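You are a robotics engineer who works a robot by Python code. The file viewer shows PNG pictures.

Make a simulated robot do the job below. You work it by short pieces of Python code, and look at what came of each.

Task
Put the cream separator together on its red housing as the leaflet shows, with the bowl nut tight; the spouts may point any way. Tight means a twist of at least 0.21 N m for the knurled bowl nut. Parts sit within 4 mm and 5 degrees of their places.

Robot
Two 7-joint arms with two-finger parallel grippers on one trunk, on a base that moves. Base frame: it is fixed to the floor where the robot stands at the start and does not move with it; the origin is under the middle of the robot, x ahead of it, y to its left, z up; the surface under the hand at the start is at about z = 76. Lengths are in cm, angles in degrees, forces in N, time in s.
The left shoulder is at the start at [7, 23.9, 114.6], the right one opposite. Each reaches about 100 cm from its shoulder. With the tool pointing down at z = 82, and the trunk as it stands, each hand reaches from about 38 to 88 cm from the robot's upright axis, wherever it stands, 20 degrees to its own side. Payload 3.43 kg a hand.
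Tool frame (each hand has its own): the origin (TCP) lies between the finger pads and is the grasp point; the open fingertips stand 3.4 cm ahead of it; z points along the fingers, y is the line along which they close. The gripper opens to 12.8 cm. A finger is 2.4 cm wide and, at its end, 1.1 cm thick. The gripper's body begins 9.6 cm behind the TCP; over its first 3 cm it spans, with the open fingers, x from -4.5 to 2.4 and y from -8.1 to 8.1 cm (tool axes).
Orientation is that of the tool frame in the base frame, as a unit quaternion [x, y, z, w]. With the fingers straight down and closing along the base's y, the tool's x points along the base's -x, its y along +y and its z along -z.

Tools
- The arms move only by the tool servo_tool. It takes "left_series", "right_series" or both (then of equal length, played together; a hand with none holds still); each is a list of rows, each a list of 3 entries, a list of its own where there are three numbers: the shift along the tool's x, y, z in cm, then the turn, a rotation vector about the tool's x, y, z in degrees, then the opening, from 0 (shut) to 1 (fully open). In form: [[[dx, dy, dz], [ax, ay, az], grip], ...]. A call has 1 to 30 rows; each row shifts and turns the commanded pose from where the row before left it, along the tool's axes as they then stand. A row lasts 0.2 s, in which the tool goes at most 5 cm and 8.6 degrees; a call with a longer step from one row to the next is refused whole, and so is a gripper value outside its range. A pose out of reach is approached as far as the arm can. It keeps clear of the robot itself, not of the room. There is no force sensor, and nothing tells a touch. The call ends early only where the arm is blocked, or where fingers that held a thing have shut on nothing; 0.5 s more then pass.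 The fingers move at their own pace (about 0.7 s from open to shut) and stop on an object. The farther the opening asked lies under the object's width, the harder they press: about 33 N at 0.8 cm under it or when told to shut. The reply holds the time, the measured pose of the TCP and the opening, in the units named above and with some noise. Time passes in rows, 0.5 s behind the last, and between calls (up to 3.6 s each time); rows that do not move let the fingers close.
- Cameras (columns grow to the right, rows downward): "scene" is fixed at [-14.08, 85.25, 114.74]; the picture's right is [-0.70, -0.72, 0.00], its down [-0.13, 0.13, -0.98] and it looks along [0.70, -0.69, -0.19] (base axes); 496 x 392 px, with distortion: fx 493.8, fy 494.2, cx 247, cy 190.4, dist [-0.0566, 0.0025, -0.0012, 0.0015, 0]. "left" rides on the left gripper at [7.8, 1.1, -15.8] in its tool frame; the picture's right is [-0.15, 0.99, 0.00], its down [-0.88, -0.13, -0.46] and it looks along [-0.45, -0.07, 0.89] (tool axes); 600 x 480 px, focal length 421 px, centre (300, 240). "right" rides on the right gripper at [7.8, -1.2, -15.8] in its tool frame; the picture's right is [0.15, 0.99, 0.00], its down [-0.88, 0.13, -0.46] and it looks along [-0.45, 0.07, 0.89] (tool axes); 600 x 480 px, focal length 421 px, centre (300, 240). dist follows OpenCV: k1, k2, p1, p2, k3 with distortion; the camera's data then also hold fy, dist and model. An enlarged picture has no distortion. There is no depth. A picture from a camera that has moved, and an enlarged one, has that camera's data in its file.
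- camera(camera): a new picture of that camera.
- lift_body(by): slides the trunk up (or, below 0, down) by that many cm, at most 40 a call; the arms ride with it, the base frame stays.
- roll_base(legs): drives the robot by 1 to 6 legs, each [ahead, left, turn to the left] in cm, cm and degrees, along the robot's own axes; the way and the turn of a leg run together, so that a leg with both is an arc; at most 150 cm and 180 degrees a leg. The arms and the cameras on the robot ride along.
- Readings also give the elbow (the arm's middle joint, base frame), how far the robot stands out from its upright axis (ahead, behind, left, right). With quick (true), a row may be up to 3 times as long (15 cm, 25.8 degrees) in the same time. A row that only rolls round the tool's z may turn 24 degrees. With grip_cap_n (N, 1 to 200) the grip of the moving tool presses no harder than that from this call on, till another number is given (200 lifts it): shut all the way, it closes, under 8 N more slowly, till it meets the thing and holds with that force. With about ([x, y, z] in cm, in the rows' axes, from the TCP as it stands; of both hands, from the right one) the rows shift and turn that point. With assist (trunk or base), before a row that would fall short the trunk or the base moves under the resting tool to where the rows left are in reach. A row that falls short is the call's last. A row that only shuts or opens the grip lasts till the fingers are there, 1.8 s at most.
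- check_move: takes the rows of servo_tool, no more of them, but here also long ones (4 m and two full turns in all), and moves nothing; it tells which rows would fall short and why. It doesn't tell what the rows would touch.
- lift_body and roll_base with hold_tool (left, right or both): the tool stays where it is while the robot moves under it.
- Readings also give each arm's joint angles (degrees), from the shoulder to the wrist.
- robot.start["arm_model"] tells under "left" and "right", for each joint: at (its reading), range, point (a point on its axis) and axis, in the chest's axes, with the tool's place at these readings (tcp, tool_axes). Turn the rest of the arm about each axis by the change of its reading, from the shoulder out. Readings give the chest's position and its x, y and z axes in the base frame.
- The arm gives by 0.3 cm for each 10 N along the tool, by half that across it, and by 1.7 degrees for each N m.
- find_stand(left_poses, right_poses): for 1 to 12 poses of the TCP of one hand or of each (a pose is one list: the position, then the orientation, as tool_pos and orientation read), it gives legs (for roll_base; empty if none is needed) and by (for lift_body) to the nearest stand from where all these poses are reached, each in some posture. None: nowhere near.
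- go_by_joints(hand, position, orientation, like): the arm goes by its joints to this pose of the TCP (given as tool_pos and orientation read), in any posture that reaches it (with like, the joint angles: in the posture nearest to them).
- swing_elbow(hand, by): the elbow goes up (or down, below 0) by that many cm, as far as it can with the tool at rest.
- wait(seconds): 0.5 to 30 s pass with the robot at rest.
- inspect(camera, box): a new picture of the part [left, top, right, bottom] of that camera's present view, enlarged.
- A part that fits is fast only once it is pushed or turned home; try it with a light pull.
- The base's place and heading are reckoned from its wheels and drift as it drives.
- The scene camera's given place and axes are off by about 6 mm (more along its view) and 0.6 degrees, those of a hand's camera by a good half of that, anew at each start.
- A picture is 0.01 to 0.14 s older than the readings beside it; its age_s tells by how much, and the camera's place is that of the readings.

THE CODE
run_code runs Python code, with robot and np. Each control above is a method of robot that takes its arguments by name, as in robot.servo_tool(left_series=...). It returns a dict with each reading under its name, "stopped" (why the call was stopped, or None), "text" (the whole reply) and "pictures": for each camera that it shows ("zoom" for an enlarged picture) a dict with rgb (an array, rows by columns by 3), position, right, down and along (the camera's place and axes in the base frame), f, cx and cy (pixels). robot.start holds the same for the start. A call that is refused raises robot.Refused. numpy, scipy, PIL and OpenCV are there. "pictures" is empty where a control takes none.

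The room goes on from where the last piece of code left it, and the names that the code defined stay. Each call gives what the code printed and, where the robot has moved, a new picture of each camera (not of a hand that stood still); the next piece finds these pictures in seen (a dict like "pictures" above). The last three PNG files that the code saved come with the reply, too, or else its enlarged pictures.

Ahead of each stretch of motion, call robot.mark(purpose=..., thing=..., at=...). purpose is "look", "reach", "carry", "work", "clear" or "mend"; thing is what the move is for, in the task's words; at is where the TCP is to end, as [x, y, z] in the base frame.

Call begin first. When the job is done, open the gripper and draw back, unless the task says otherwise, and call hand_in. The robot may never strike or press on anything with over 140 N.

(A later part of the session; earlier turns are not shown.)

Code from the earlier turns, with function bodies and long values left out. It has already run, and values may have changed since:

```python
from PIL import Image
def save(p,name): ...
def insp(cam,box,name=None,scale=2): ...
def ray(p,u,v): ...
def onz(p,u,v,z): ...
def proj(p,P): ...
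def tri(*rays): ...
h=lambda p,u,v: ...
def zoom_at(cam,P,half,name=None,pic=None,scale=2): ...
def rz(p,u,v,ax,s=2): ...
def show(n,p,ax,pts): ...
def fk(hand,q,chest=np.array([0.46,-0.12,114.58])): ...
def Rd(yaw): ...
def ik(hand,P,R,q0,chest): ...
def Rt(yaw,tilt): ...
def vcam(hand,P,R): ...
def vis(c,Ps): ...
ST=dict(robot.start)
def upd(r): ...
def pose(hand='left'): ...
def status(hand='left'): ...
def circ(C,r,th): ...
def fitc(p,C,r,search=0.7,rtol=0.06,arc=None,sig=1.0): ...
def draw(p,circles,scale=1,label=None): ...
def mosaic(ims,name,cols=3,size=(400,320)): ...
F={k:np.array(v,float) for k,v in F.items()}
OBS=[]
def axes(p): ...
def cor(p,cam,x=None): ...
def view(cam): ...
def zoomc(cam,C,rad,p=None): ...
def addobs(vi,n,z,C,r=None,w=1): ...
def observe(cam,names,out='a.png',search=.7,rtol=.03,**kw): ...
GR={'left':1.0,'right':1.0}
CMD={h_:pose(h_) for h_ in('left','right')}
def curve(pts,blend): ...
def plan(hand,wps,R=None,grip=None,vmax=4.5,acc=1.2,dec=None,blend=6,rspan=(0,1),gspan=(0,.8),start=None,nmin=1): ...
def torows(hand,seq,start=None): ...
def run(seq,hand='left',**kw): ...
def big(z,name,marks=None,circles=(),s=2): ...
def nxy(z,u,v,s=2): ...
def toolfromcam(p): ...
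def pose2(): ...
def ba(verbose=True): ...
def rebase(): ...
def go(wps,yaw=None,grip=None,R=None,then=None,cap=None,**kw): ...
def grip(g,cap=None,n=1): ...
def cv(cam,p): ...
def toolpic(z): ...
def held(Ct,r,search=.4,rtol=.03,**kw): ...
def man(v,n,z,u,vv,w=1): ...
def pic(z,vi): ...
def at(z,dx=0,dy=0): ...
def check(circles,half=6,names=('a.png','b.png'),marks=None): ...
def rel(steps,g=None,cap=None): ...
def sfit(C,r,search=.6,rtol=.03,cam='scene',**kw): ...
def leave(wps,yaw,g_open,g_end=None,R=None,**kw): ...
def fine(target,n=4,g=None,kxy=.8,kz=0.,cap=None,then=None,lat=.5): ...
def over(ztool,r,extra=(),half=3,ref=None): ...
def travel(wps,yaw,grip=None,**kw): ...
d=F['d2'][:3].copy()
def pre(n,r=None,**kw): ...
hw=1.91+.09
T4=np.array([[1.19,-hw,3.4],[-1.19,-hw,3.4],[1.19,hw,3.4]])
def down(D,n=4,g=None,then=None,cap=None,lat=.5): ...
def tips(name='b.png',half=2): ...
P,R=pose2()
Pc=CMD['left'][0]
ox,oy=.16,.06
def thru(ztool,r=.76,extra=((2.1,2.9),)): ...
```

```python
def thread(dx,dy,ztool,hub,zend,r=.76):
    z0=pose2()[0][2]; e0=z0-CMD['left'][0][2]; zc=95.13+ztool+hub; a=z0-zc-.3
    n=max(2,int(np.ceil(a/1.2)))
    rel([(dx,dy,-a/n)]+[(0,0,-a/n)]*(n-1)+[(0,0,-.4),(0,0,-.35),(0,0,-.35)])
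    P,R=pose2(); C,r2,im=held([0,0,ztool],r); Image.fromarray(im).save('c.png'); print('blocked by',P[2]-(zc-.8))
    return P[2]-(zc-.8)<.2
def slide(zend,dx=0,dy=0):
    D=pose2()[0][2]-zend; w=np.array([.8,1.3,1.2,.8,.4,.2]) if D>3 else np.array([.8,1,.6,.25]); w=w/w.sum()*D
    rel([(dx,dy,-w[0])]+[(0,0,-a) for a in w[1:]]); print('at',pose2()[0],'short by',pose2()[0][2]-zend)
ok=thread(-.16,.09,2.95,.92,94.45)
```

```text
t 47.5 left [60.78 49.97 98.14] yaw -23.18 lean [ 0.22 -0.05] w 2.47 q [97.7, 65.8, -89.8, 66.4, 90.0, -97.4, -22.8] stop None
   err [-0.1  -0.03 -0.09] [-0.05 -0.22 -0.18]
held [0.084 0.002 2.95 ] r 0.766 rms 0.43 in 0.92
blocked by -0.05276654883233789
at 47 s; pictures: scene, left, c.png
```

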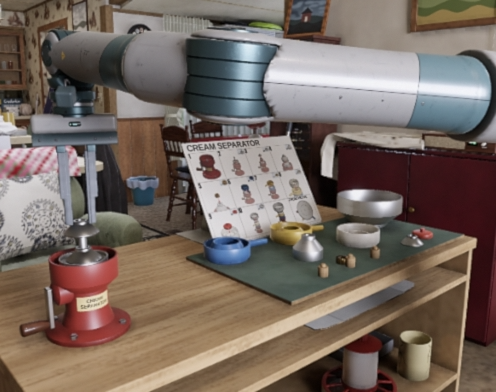

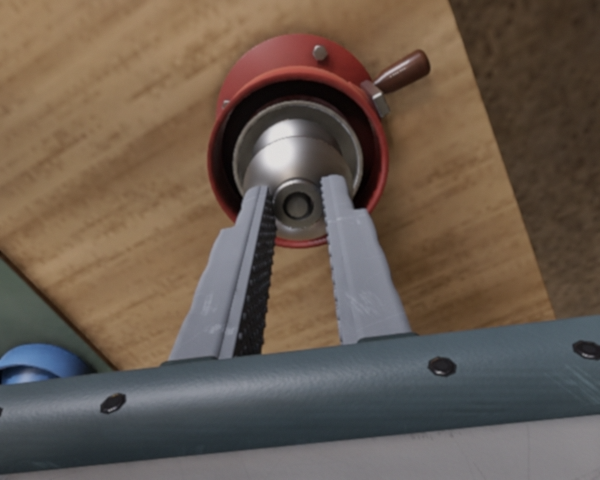

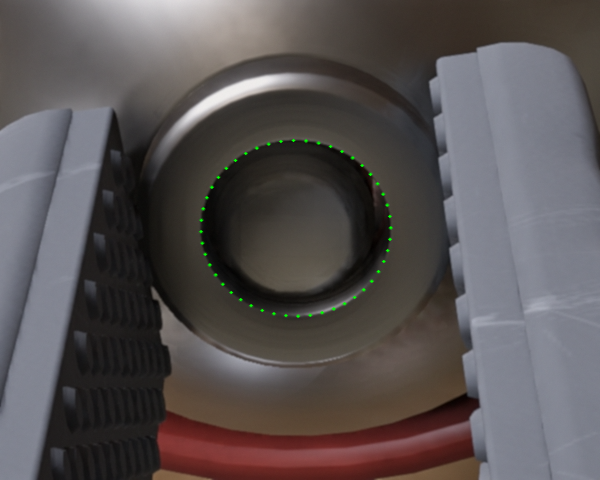

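```python
slide(94.36,.11,-.08)
check([(at(91.48),1.2),(at(91.48-2.1),2.9),(at(95.13),.5)],3,names=('a.png',))
```

```text
t 49.0 left [60.91 49.87 94.43] yaw -23.18 lean [ 0.2  -0.16] w 2.47 q [93.7, 66.5, -89.7, 67.4, 90.0, -93.5, -22.4] stop None
   err [-0.08 -0.05 -0.01] [-0.16 -0.2  -0.18]
at [60.894 49.849 94.454] short by 0.09409718331035322
at 49 s; pictures: scene, left, a.png
```

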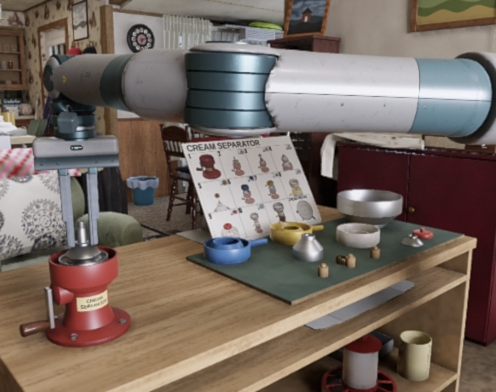

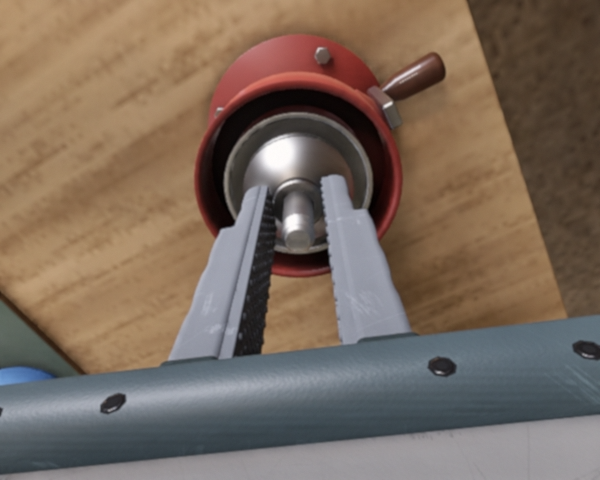

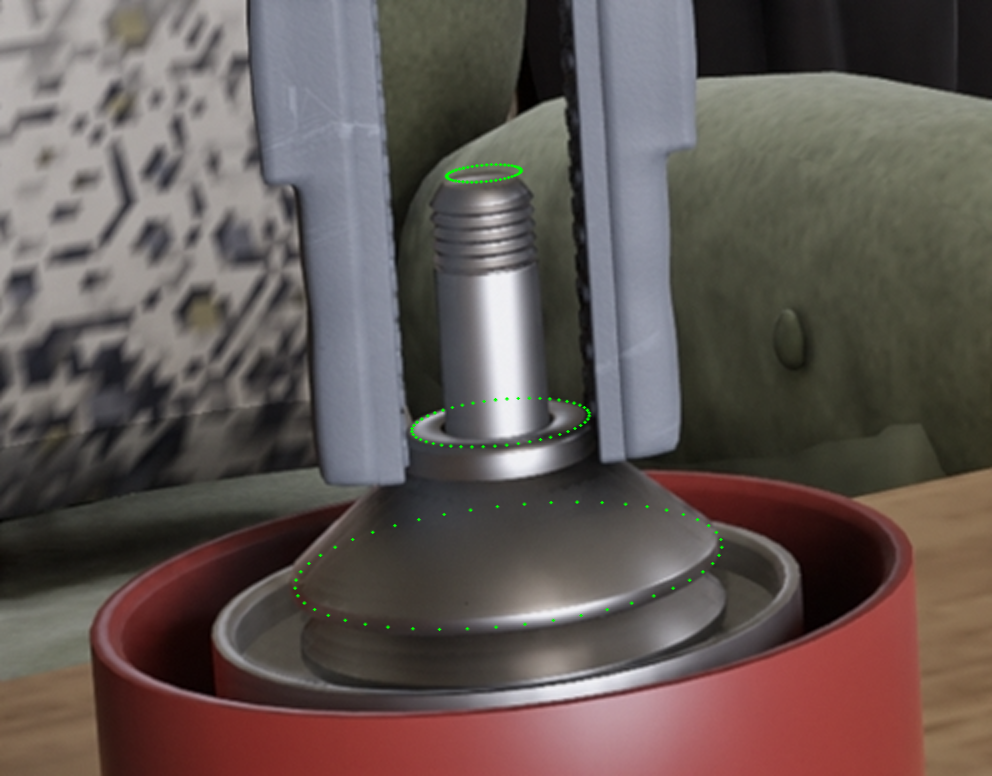

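```python
robot.mark(purpose='clear',thing='second disc',at=at(100).tolist())
grip(.3)
d=F['d3'][:3].copy(); robot.mark(purpose='reach',thing='third disc',at=(d+[0,0,2.95]).tolist())
Pc=CMD['left'][0]
wp=[[Pc[0],Pc[1],104],[d[0],d[1],94],d+[0,0,5.3]]
sq=plan('left',wp,Rd(-23),blend=5,dec=.8); c=robot.check_move(left_series=torows('left',sq)[:30]); print(len(sq),c['text'])
if 'every row' in c['text']:
    run(sq); W=pre('d3'); tips(); observe('left',['d3','float'],'a.png',search=.4,sig=1.5)
```

```text
t 49.7 left [60.94 49.88 94.39] yaw -23.18 lean [ 0.09 -0.14] w 3.85 q [93.6, 66.4, -89.7, 67.3, 90.0, -93.6, -22.5] stop None
   err [-0.05 -0.04 -0.05] [-0.14 -0.09 -0.18]
27 every row is in reach
t 56.1 left [ 43.86 -33.24  84.11] yaw -23.18 lean [ 0.22 -0.05] w 3.85 q [88.0, -7.8, -98.2, 96.8, 86.6, -82.3, 81.6] stop None
   err [-0.44 -0.01 -0.22] [-0.05 -0.22 -0.18]
held [-0.39   0.166  5.13 ] r 0.762 rms 0.34 in 0.93
TCP [ 43.92  -33.202  84.158] part [ 44.366 -33.213  79.029] vs model [0.07 0.01 0.  ] shift needed [ 0.45 -0.01]
10 left d3 [ 44.434 -33.183  79.065] d [0.13 0.04 0.04] r 0.763 rms 0.34 in 0.92
10 left float [ 45.893 -41.389  79.335] d [0.44 0.07 0.13] r 1.169 rms 0.44 in 0.10
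at 56 s; pictures: scene, left, c.png, b.png, a.png
```

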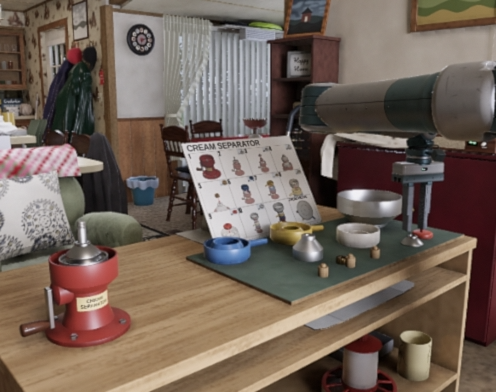

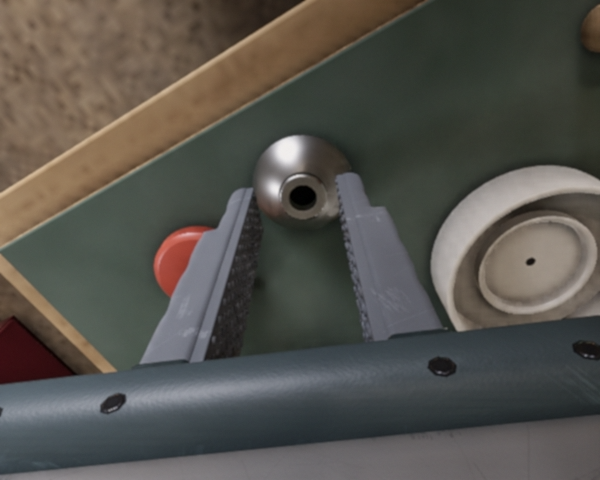

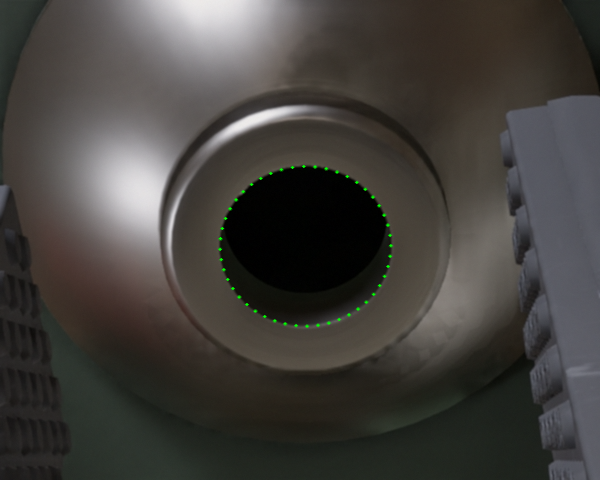

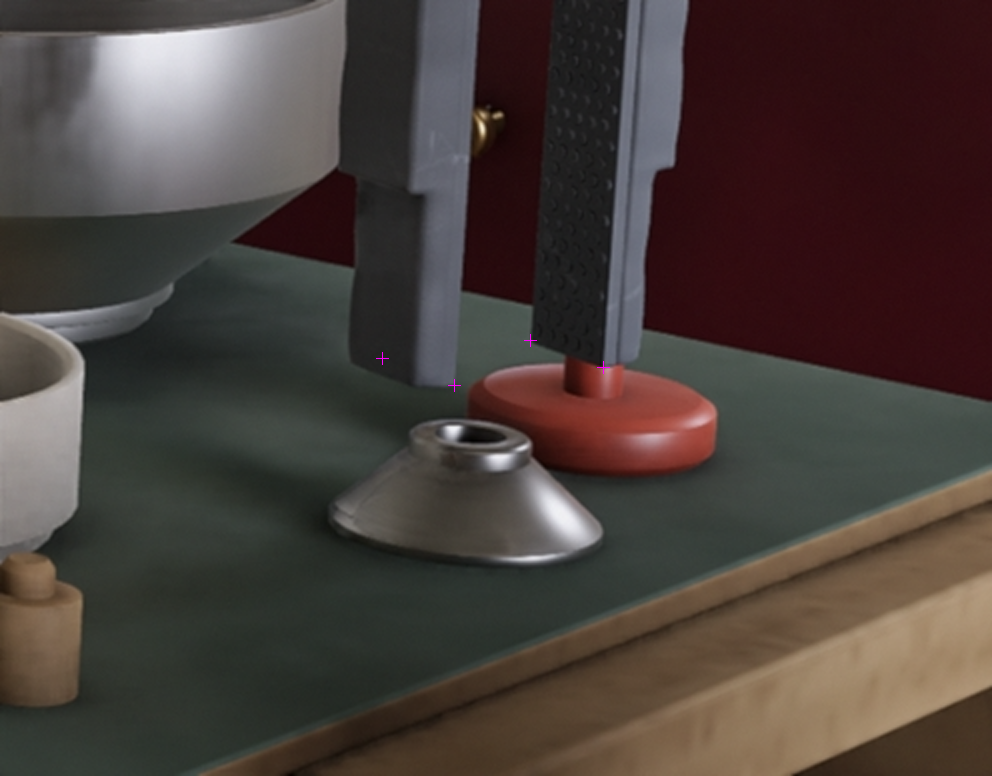

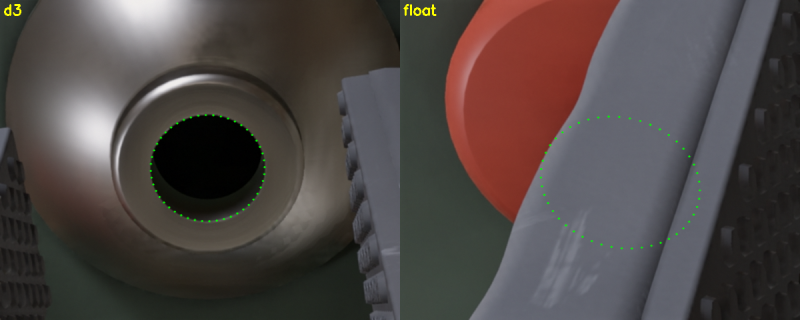

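```python
OBS[:]=[o for o in OBS if not(o['v']==10 and o['n']=='float')]
down([.33,0,-2.1]); W=pre('d3'); P,R=pose2(); e=W+[0,0,2.95]-P; print(e)
if np.abs(e).max()<.4:
    rel([(e[0],e[1],e[2],0,.27),(0,0,0,0,0)],cap=15); P,R=pose2(); print(P-d); tips(); a=held([0,0,2.95],.76)
```

```text
t 57.3 left [ 44.35 -33.21  82.01] yaw -23.18 lean [ 0.22 -0.05] w 3.85 q [86.8, -7.9, -100.2, 95.6, 85.4, -80.6, 80.8] stop None
   err [-0.28  0.02 -0.22] [-0.05 -0.22 -0.18]
held [-0.017 -0.033  3.029] r 0.763 rms 0.26 in 0.88
TCP [ 44.346 -33.221  82.059] part [ 44.36  -33.261  79.029] vs model [ 0.06 -0.04  0.  ] shift needed [ 0.01 -0.04]
[ 0.014 -0.041 -0.079]
t 58.9 left [ 44.22 -33.41  82.14] yaw -23.32 lean [ 0.09 -0.14] w 2.47 q [86.7, -8.0, -100.2, 95.4, 85.3, -80.5, 80.7] stop None
   err [-0.42 -0.14 -0.01] [-0.14 -0.09 -0.32]
[ 0.042 -0.152  3.08 ]
held [-0.001  0.     2.95 ] r 0.762 rms 0.35 in 0.90
at 59 s; pictures: scene, left, c.png, b.png
```

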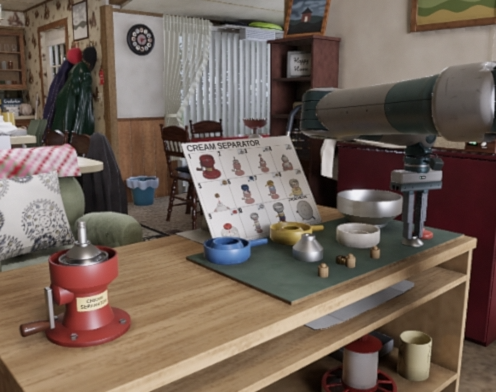

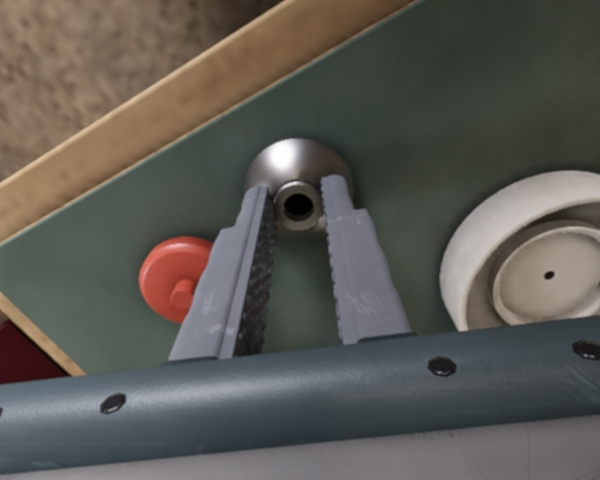

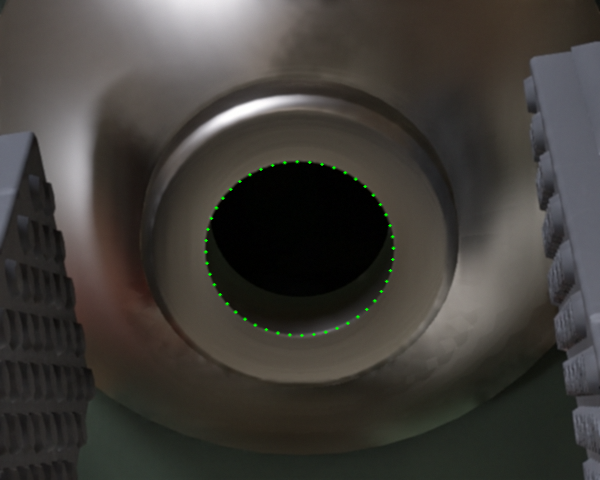

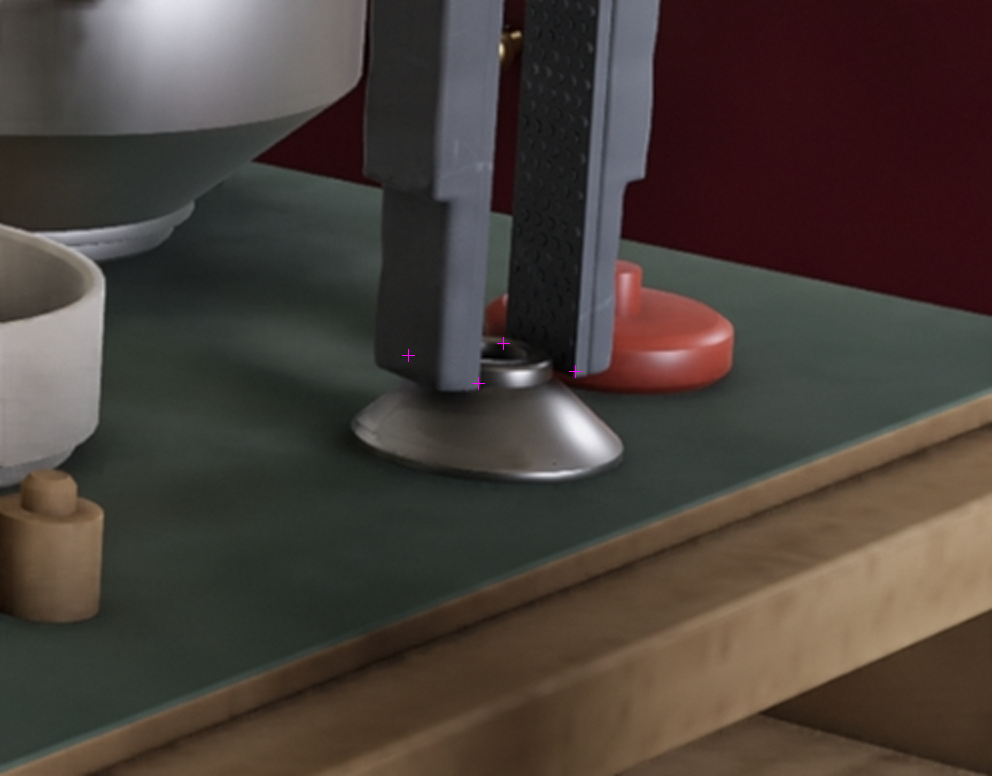

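```python
observe('left',['float'],'a.png',search=.4,sig=1.5)
robot.mark(purpose='carry',thing='third disc',at=at(95.4).tolist())
Pc=CMD['left'][0]; ox,oy=.06,.04
travel([[Pc[0],Pc[1],92],at(104.5,-3,-15),at(104.5,ox,oy),at(100.6,ox,oy)],-23,blend=7,dec=.7)
thru(2.95)
```

```text
11 left float [ 45.669 -41.478  79.306] d [ 0.22 -0.02  0.1 ] r 0.603 rms 0.27 in 0.66
t 65.5 left [ 60.9   49.9  100.37] yaw -23.07 lean [0.02 0.11] w 2.47 q [100.0, 65.2, -89.9, 65.4, 89.9, -99.9, -23.2] stop None
   err [-0.04  0.01 -0.23] [ 0.11 -0.02 -0.07]
held [-0.014  0.006  2.95 ] r 0.768 rms 0.41 in 0.83
TCP [ 60.9    49.904 100.502] part [60.913 49.909 97.552] off [0.03 0.06]
held [-0.014  0.006  2.95 ] r 0.768 rms 0.43 in 0.84
at 66 s; pictures: scene, left, a.png, b.png, c.png
```

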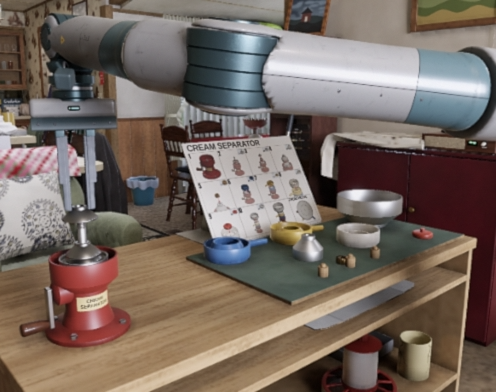

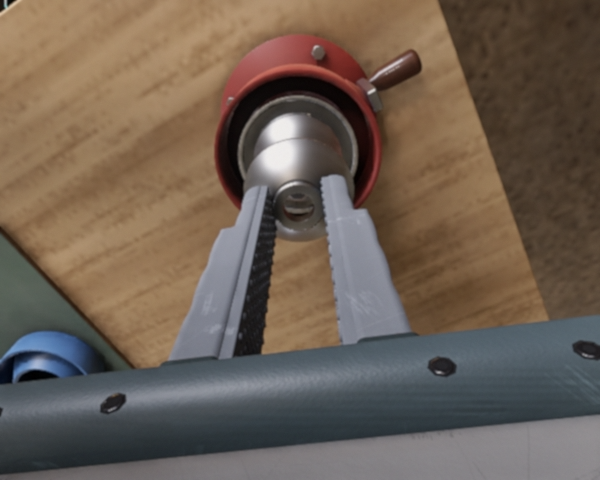

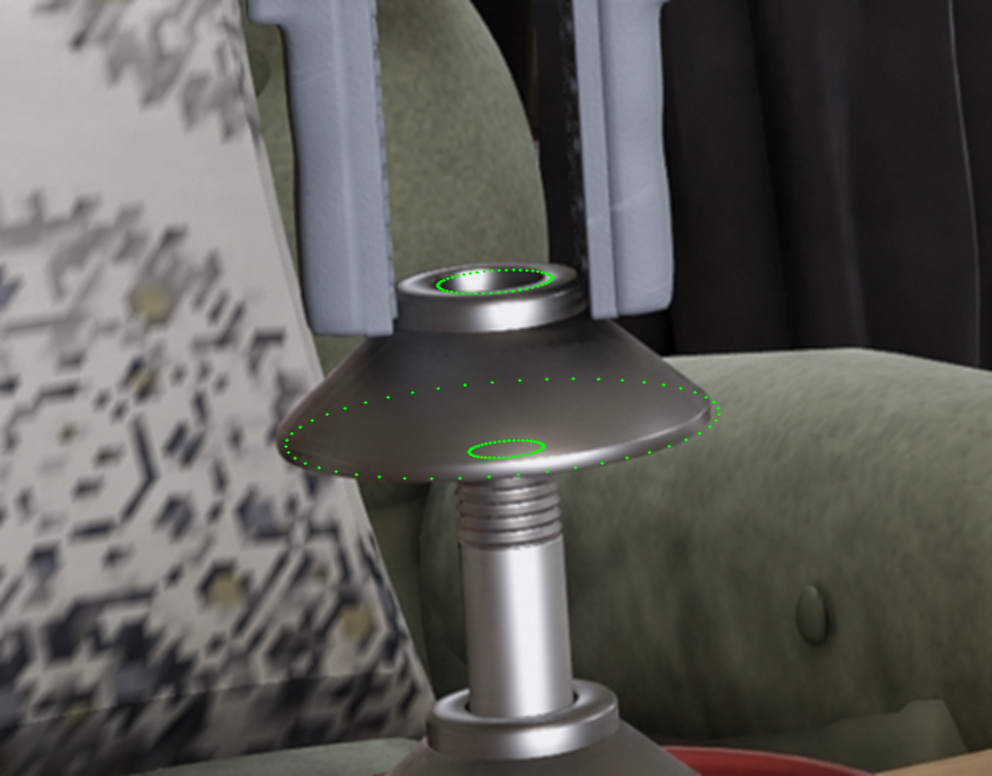

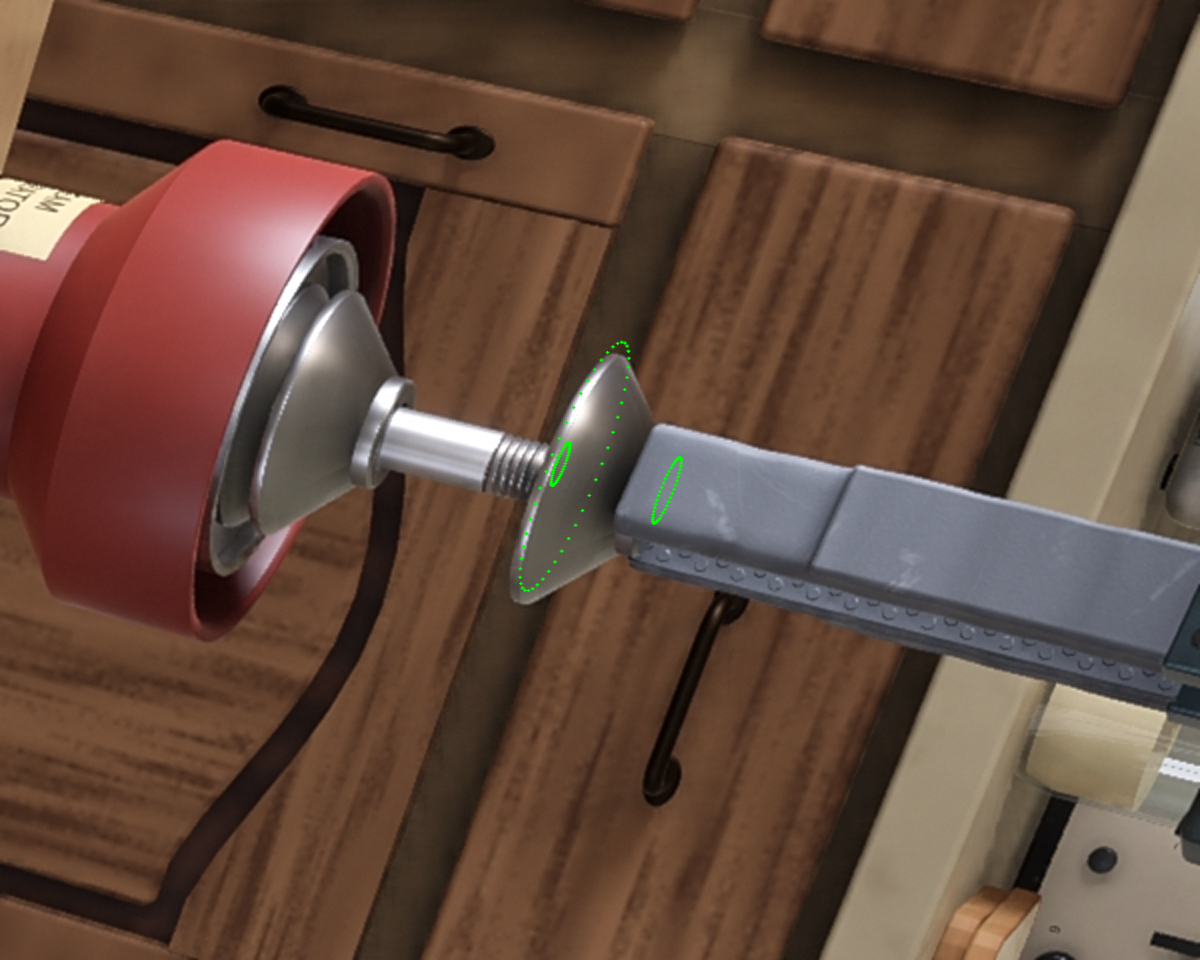

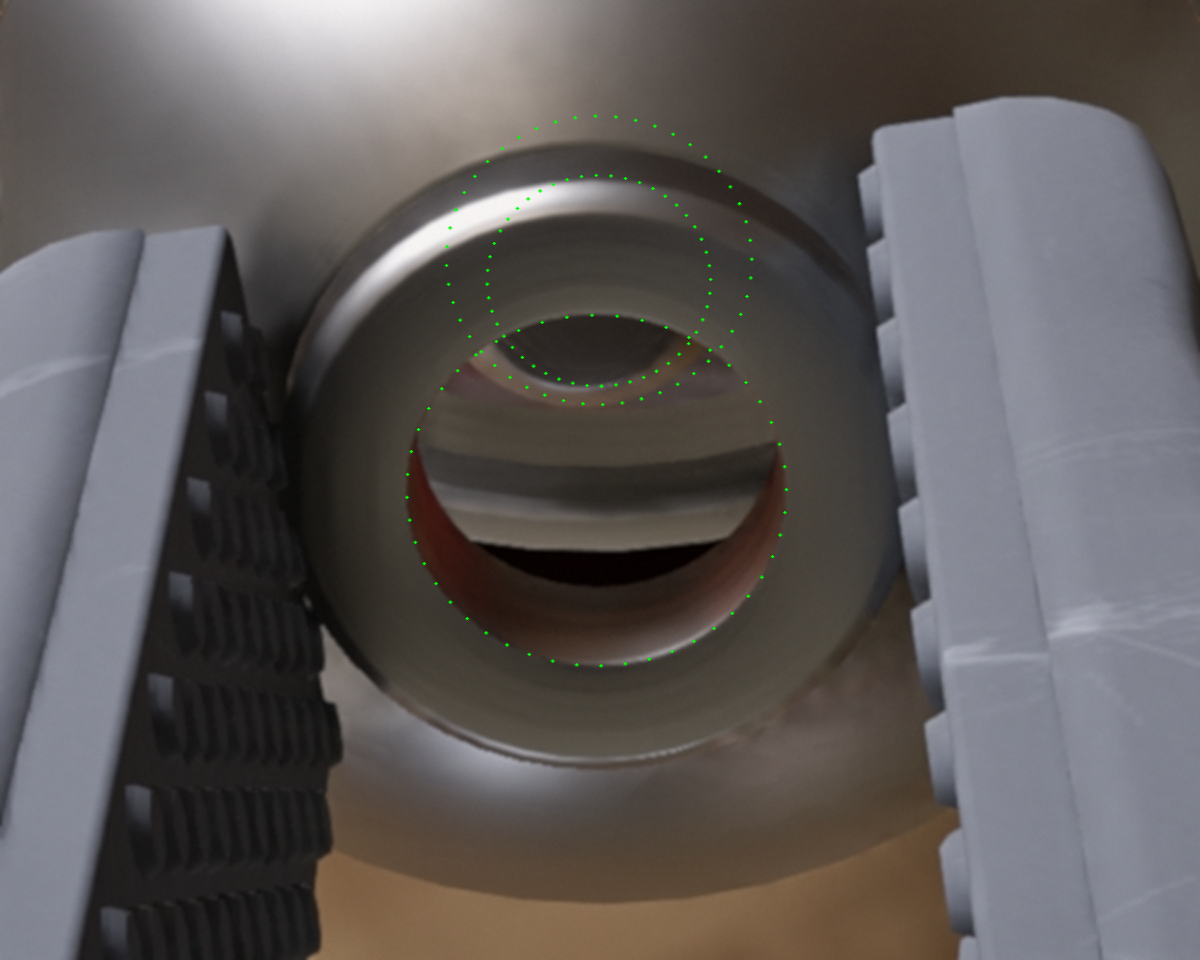

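```python
if thread(0,-.02,2.95,.92,95.35):
    slide(95.28)
check([(at(92.38),1.2),(at(92.38-2.1),2.9),(at(95.13),.5)],3,names=('a.png',))
```

```text
t 67.0 left [60.88 49.89 98.09] yaw -23.07 lean [-0.07  0.25] w 2.47 q [97.5, 65.8, -89.8, 66.6, 89.9, -97.6, -22.7] stop None
   err [-0.06  0.02 -0.21] [ 0.25  0.07 -0.07]
held [-0.012  0.003  2.95 ] r 0.766 rms 0.48 in 0.93
blocked by -0.06787438805078239
t 68.1 left [60.94 49.75 95.39] yaw -23.07 lean [-0.07  0.25] w 2.47 q [94.4, 65.9, -89.7, 66.9, 89.8, -94.6, -22.4] stop None
   err [-0.   -0.12 -0.06] [ 0.25  0.07 -0.07]
at [60.979 49.793 95.321] short by 0.04100625721079609
at 68 s; pictures: scene, left, c.png, a.png
```

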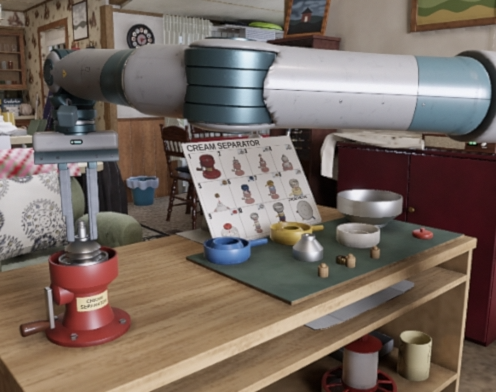

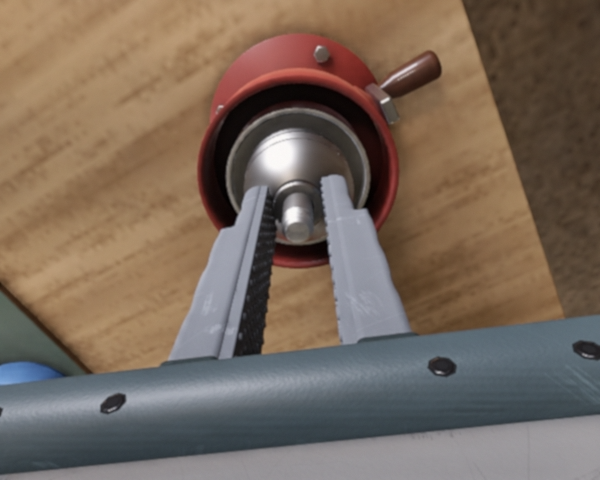

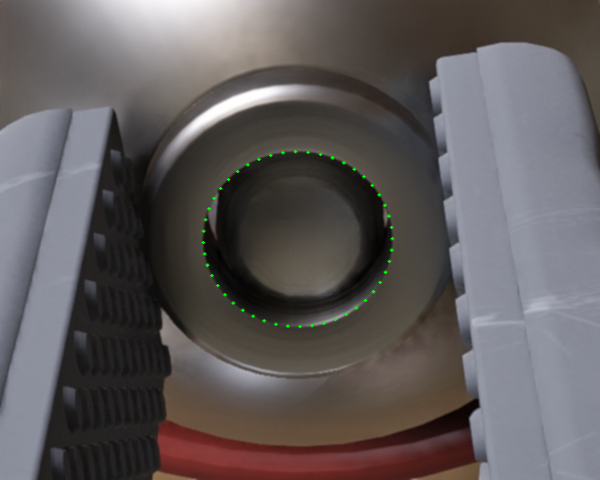

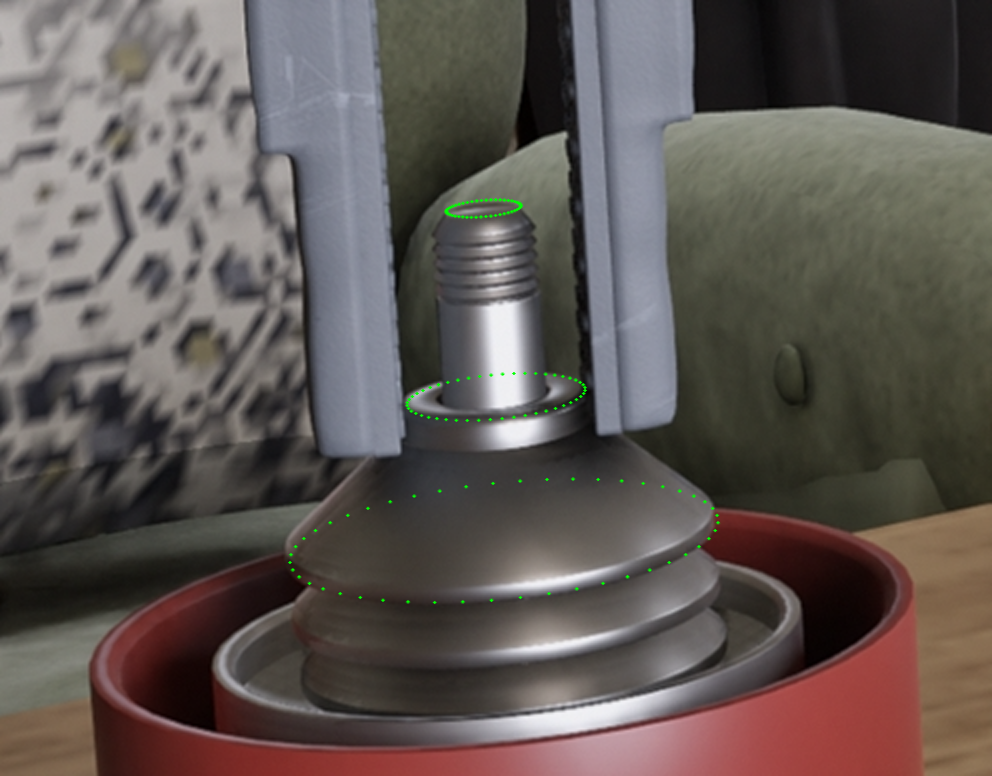

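```python
robot.mark(purpose='clear',thing='third disc',at=at(100).tolist())
grip(.3)
d=F['hood'][:3].copy(); robot.mark(purpose='reach',thing='bowl hood',at=(d+[0,0,2.5]).tolist())
Pc=CMD['left'][0]
travel([[Pc[0],Pc[1],104],[d[0]+.1,d[1],96],d+[0.1,0,4.8]],-23,.4,blend=5,dec=.8)
W=pre('hood',.75); tips()
```

```text
t 68.6 left [60.92 49.75 95.24] yaw -23.18 lean [ 0.34 -0.07] w 3.85 q [94.3, 66.2, -89.6, 67.1, 90.0, -94.2, -22.5] stop None
   err [-0.02 -0.12 -0.21] [-0.07 -0.34 -0.18]
t 73.1 left [56.89 -5.13 87.15] yaw -23.07 lean [ 0.11 -0.02] w 5.08 q [89.6, 28.9, -95.1, 106.2, 88.0, -84.9, 54.2] stop None
   err [-0.05 -0.06 -0.1 ] [-0.02 -0.11 -0.07]
held [0.019 0.059 4.724] r 0.767 rms 0.46 in 0.82
TCP [56.943 -5.2   87.172] part [56.958 -5.15  82.448] vs model [ 0.12 -0.08  0.  ] shift needed [0.02 0.05]
at 73 s; pictures: scene, left, c.png, b.png
```

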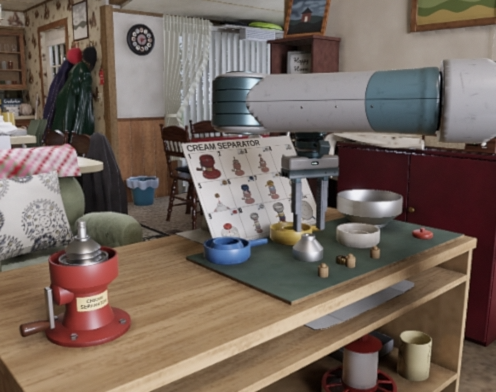

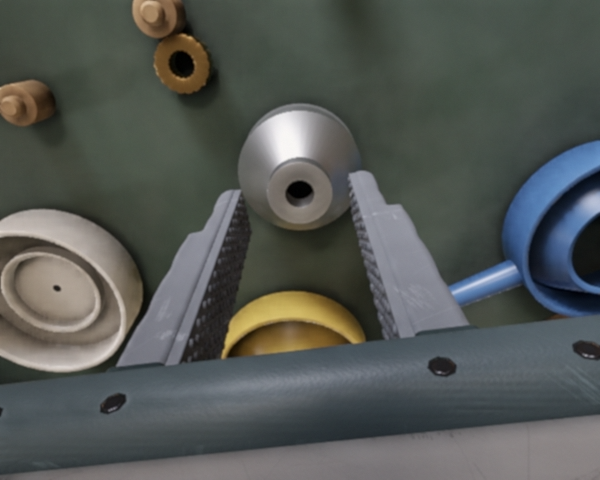

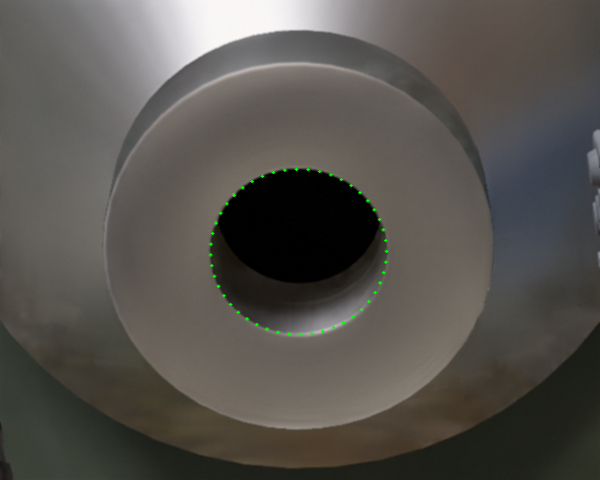

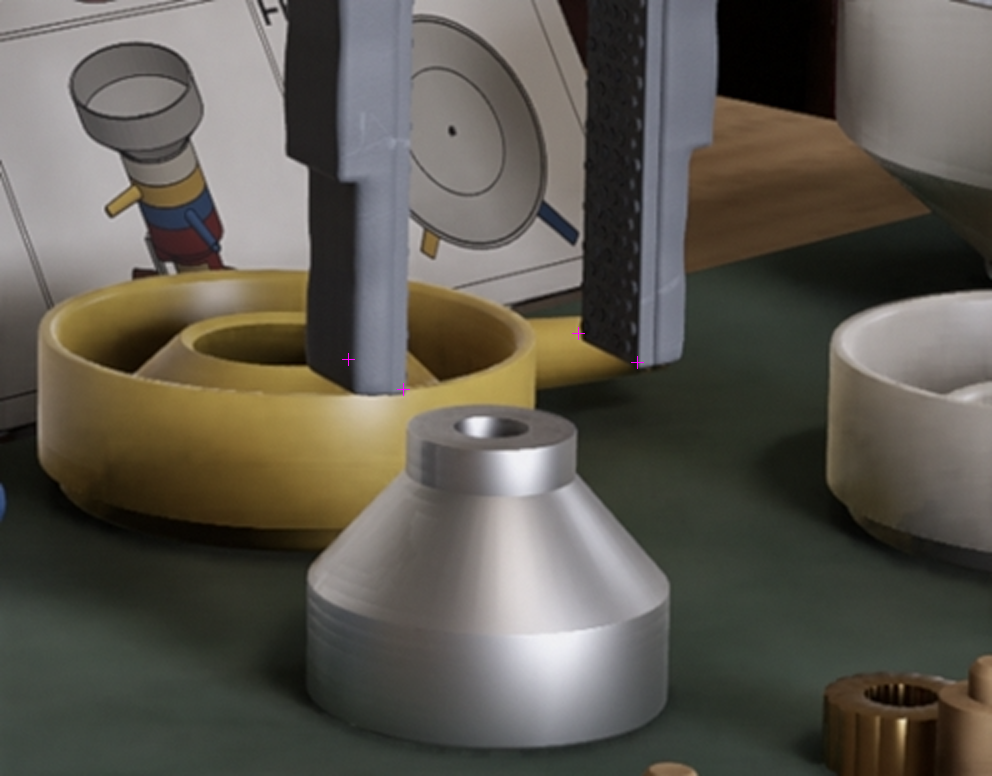

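```python
observe('left',['hood','nut'],'a.png',search=.4,sig=1.5)
down([.02,.04,-2.12],then=0,cap=20); P,R=pose2(); print(P-d); zt=P[2]-d[2]; a=held([0,0,zt],.76)
if 3.1<ST['left_width']<3.5:
    robot.mark(purpose='carry',thing='bowl hood',at=at(96.5).tolist())
    Pc=CMD['left'][0]; o=np.array([.06,.04,0])-Rd(-23)@[a[0][0],a[0][1],0]
    travel([[Pc[0],Pc[1],97],at(107,-1,-16),at(107,*o[:2]),at(100.2,*o[:2])],-23,blend=6,dec=.6)
    thru(zt,extra=((5.7,3.63),(0,1.7)))
```

```text
12 left hood [56.984 -5.217 82.524] d [ 0.14 -0.15  0.08] r 1.699 rms 0.41 in 0.91
12 left nut [48.581 -7.62  78.279] d [ 0.15 -0.2   0.04] r 1.497 rms 0.48 in 0.65
t 75.3 left [56.89 -5.21 84.92] yaw -23.07 lean [-0.11  0.02] w 3.34 q [87.7, 28.6, -95.8, 105.5, 86.2, -83.8, 54.0] stop None
   err [-0.07 -0.18 -0.21] [ 0.02  0.11 -0.07]
[ 0.048 -0.086  2.561]
held [ 0.058 -0.006  2.561] r 0.770 rms 0.48 in 0.88
t 80.1 left [ 61.01  50.05 100.24] yaw -23.07 lean [-0.11  0.02] w 3.34 q [100.0, 64.8, -90.0, 64.5, 89.9, -99.9, -23.5] stop None
   err [0.01 0.18 0.04] [ 0.02  0.11 -0.07]
held [ 0.054 -0.004  2.561] r 0.772 rms 0.53 in 0.89
TCP [ 61.06   49.993 100.208] part [61.005 50.01  97.647] off [0.12 0.16]
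held [ 0.054 -0.004  2.561] r 0.772 rms 0.53 in 0.90
at 80 s; pictures: scene, left, a.png, b.png, c.png
```

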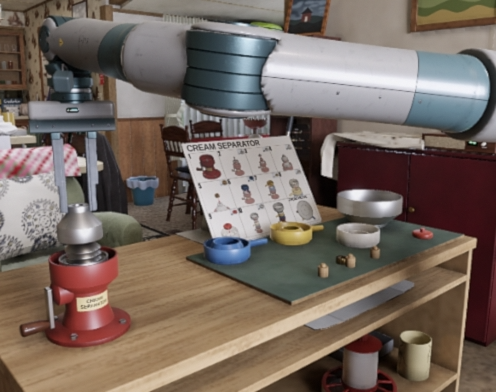

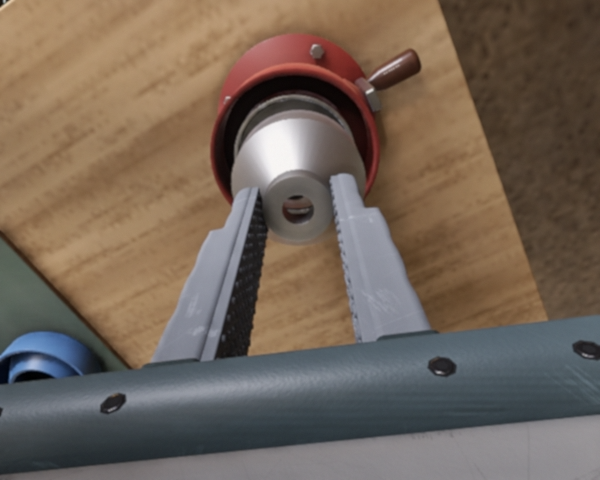

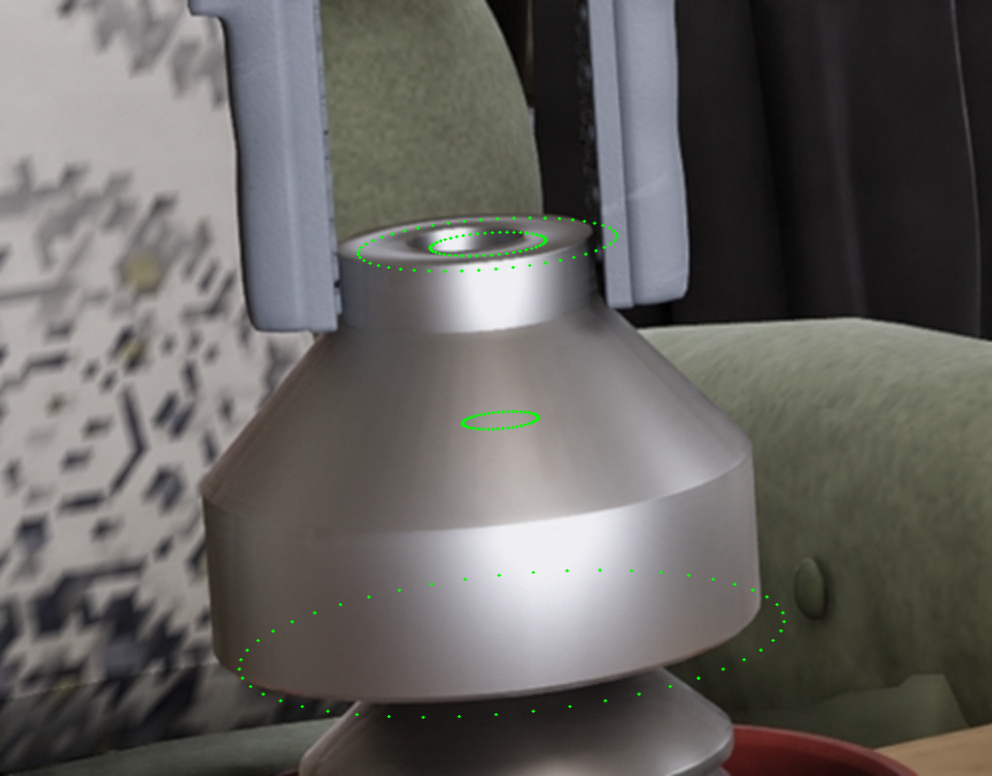

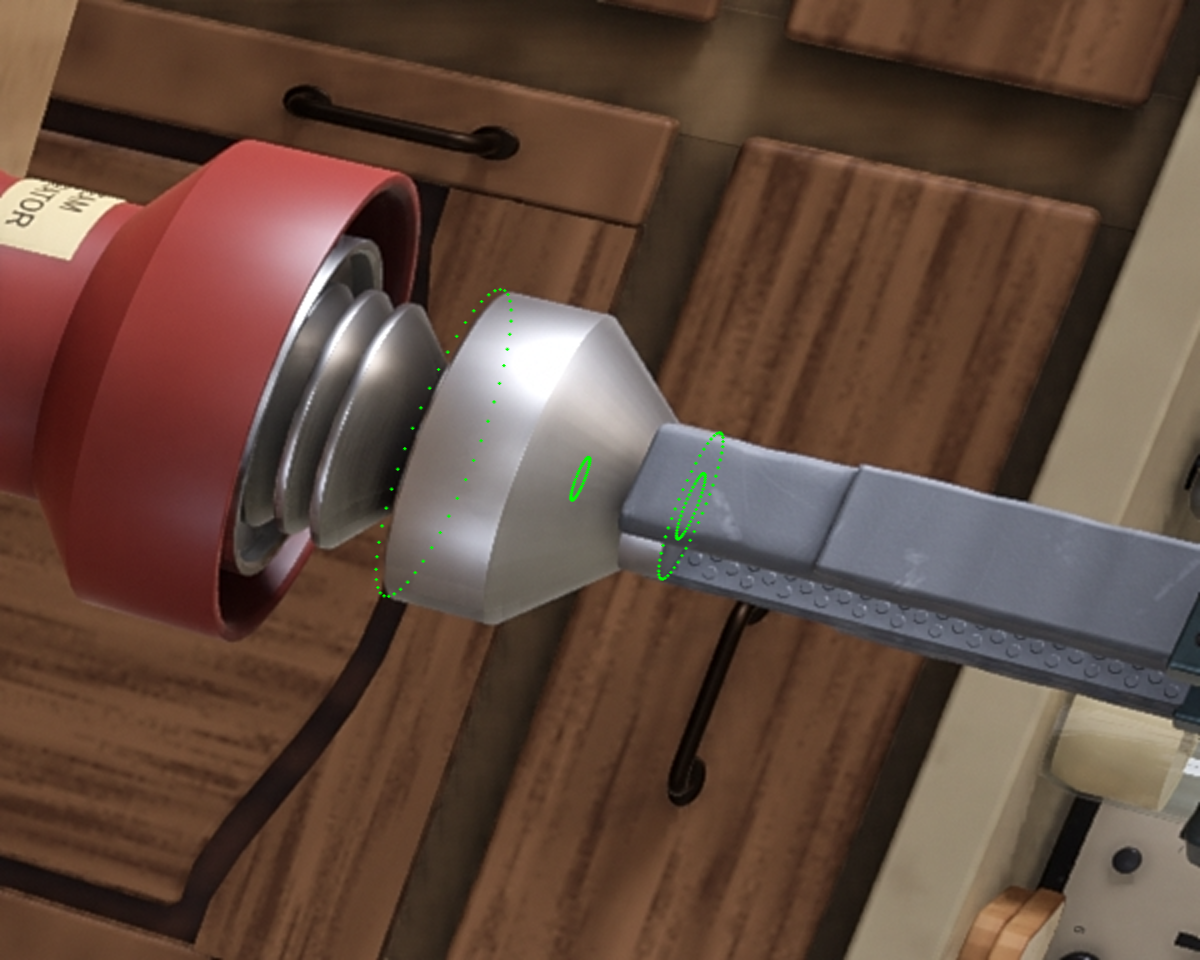

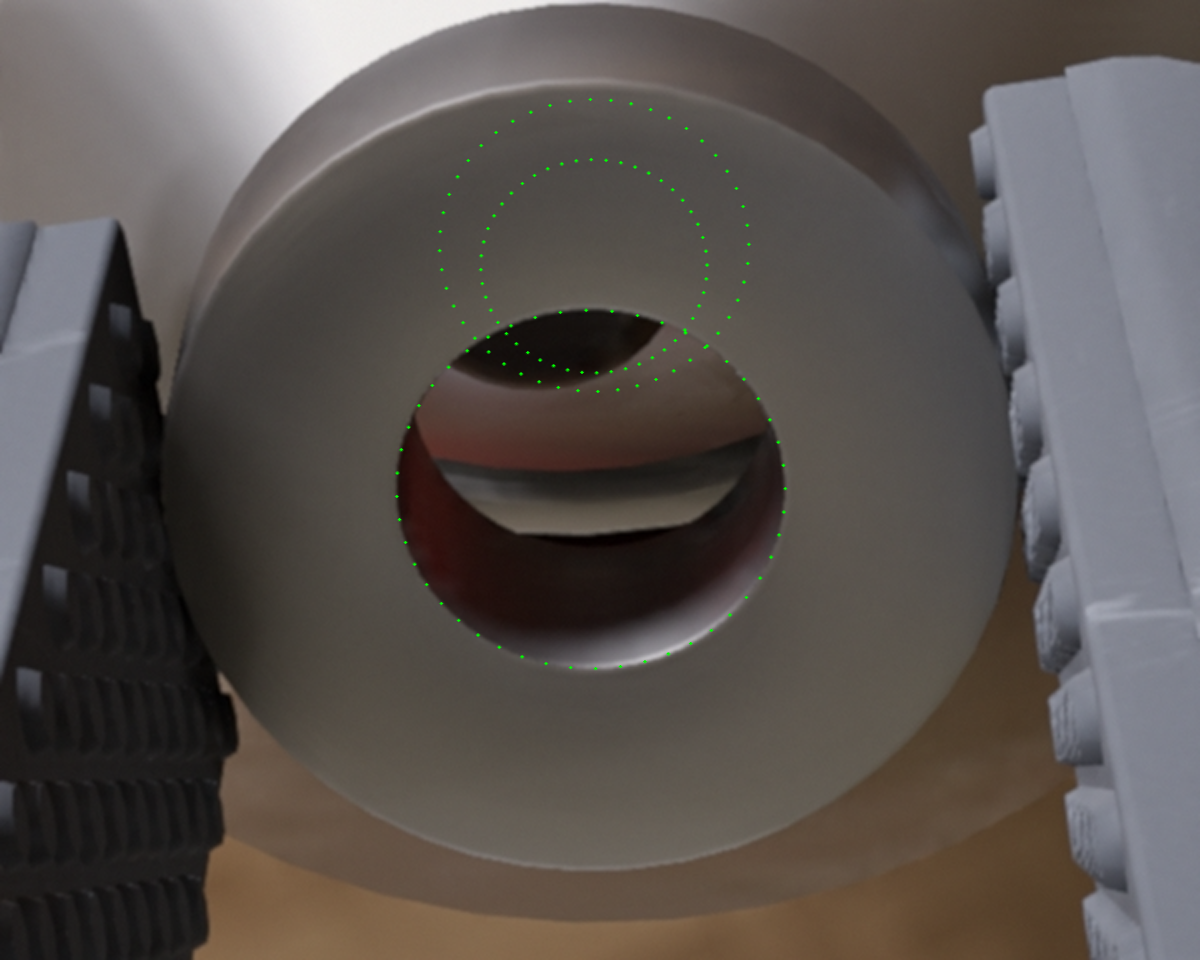

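```python
def settle(s=.6):
    upd(robot.wait(seconds=s)); status(); print('   err',(pose2()[0]-CMD['left'][0]).round(2))
settle(.7); zt=2.5; thru(zt,extra=((5.55,3.63),(0,1.7)))
import os; os.remove('b.png')
```

```text
t 80.8 left [ 60.99  50.03 100.2 ] yaw -23.07 lean [-0.11  0.02] w 3.34 q [99.9, 64.8, -90.0, 64.6, 90.0, -99.8, -23.5] stop None
   err [ 0.05  0.1  -0.03]
held [0.079 0.    2.5  ] r 0.770 rms 0.52 in 0.93
TCP [ 61.044  49.977 100.173] part [60.968 50.008 97.673] off [0.09 0.16]
held [0.079 0.    2.5  ] r 0.770 rms 0.50 in 0.91
at 81 s; pictures: scene, a.png, c.png
```

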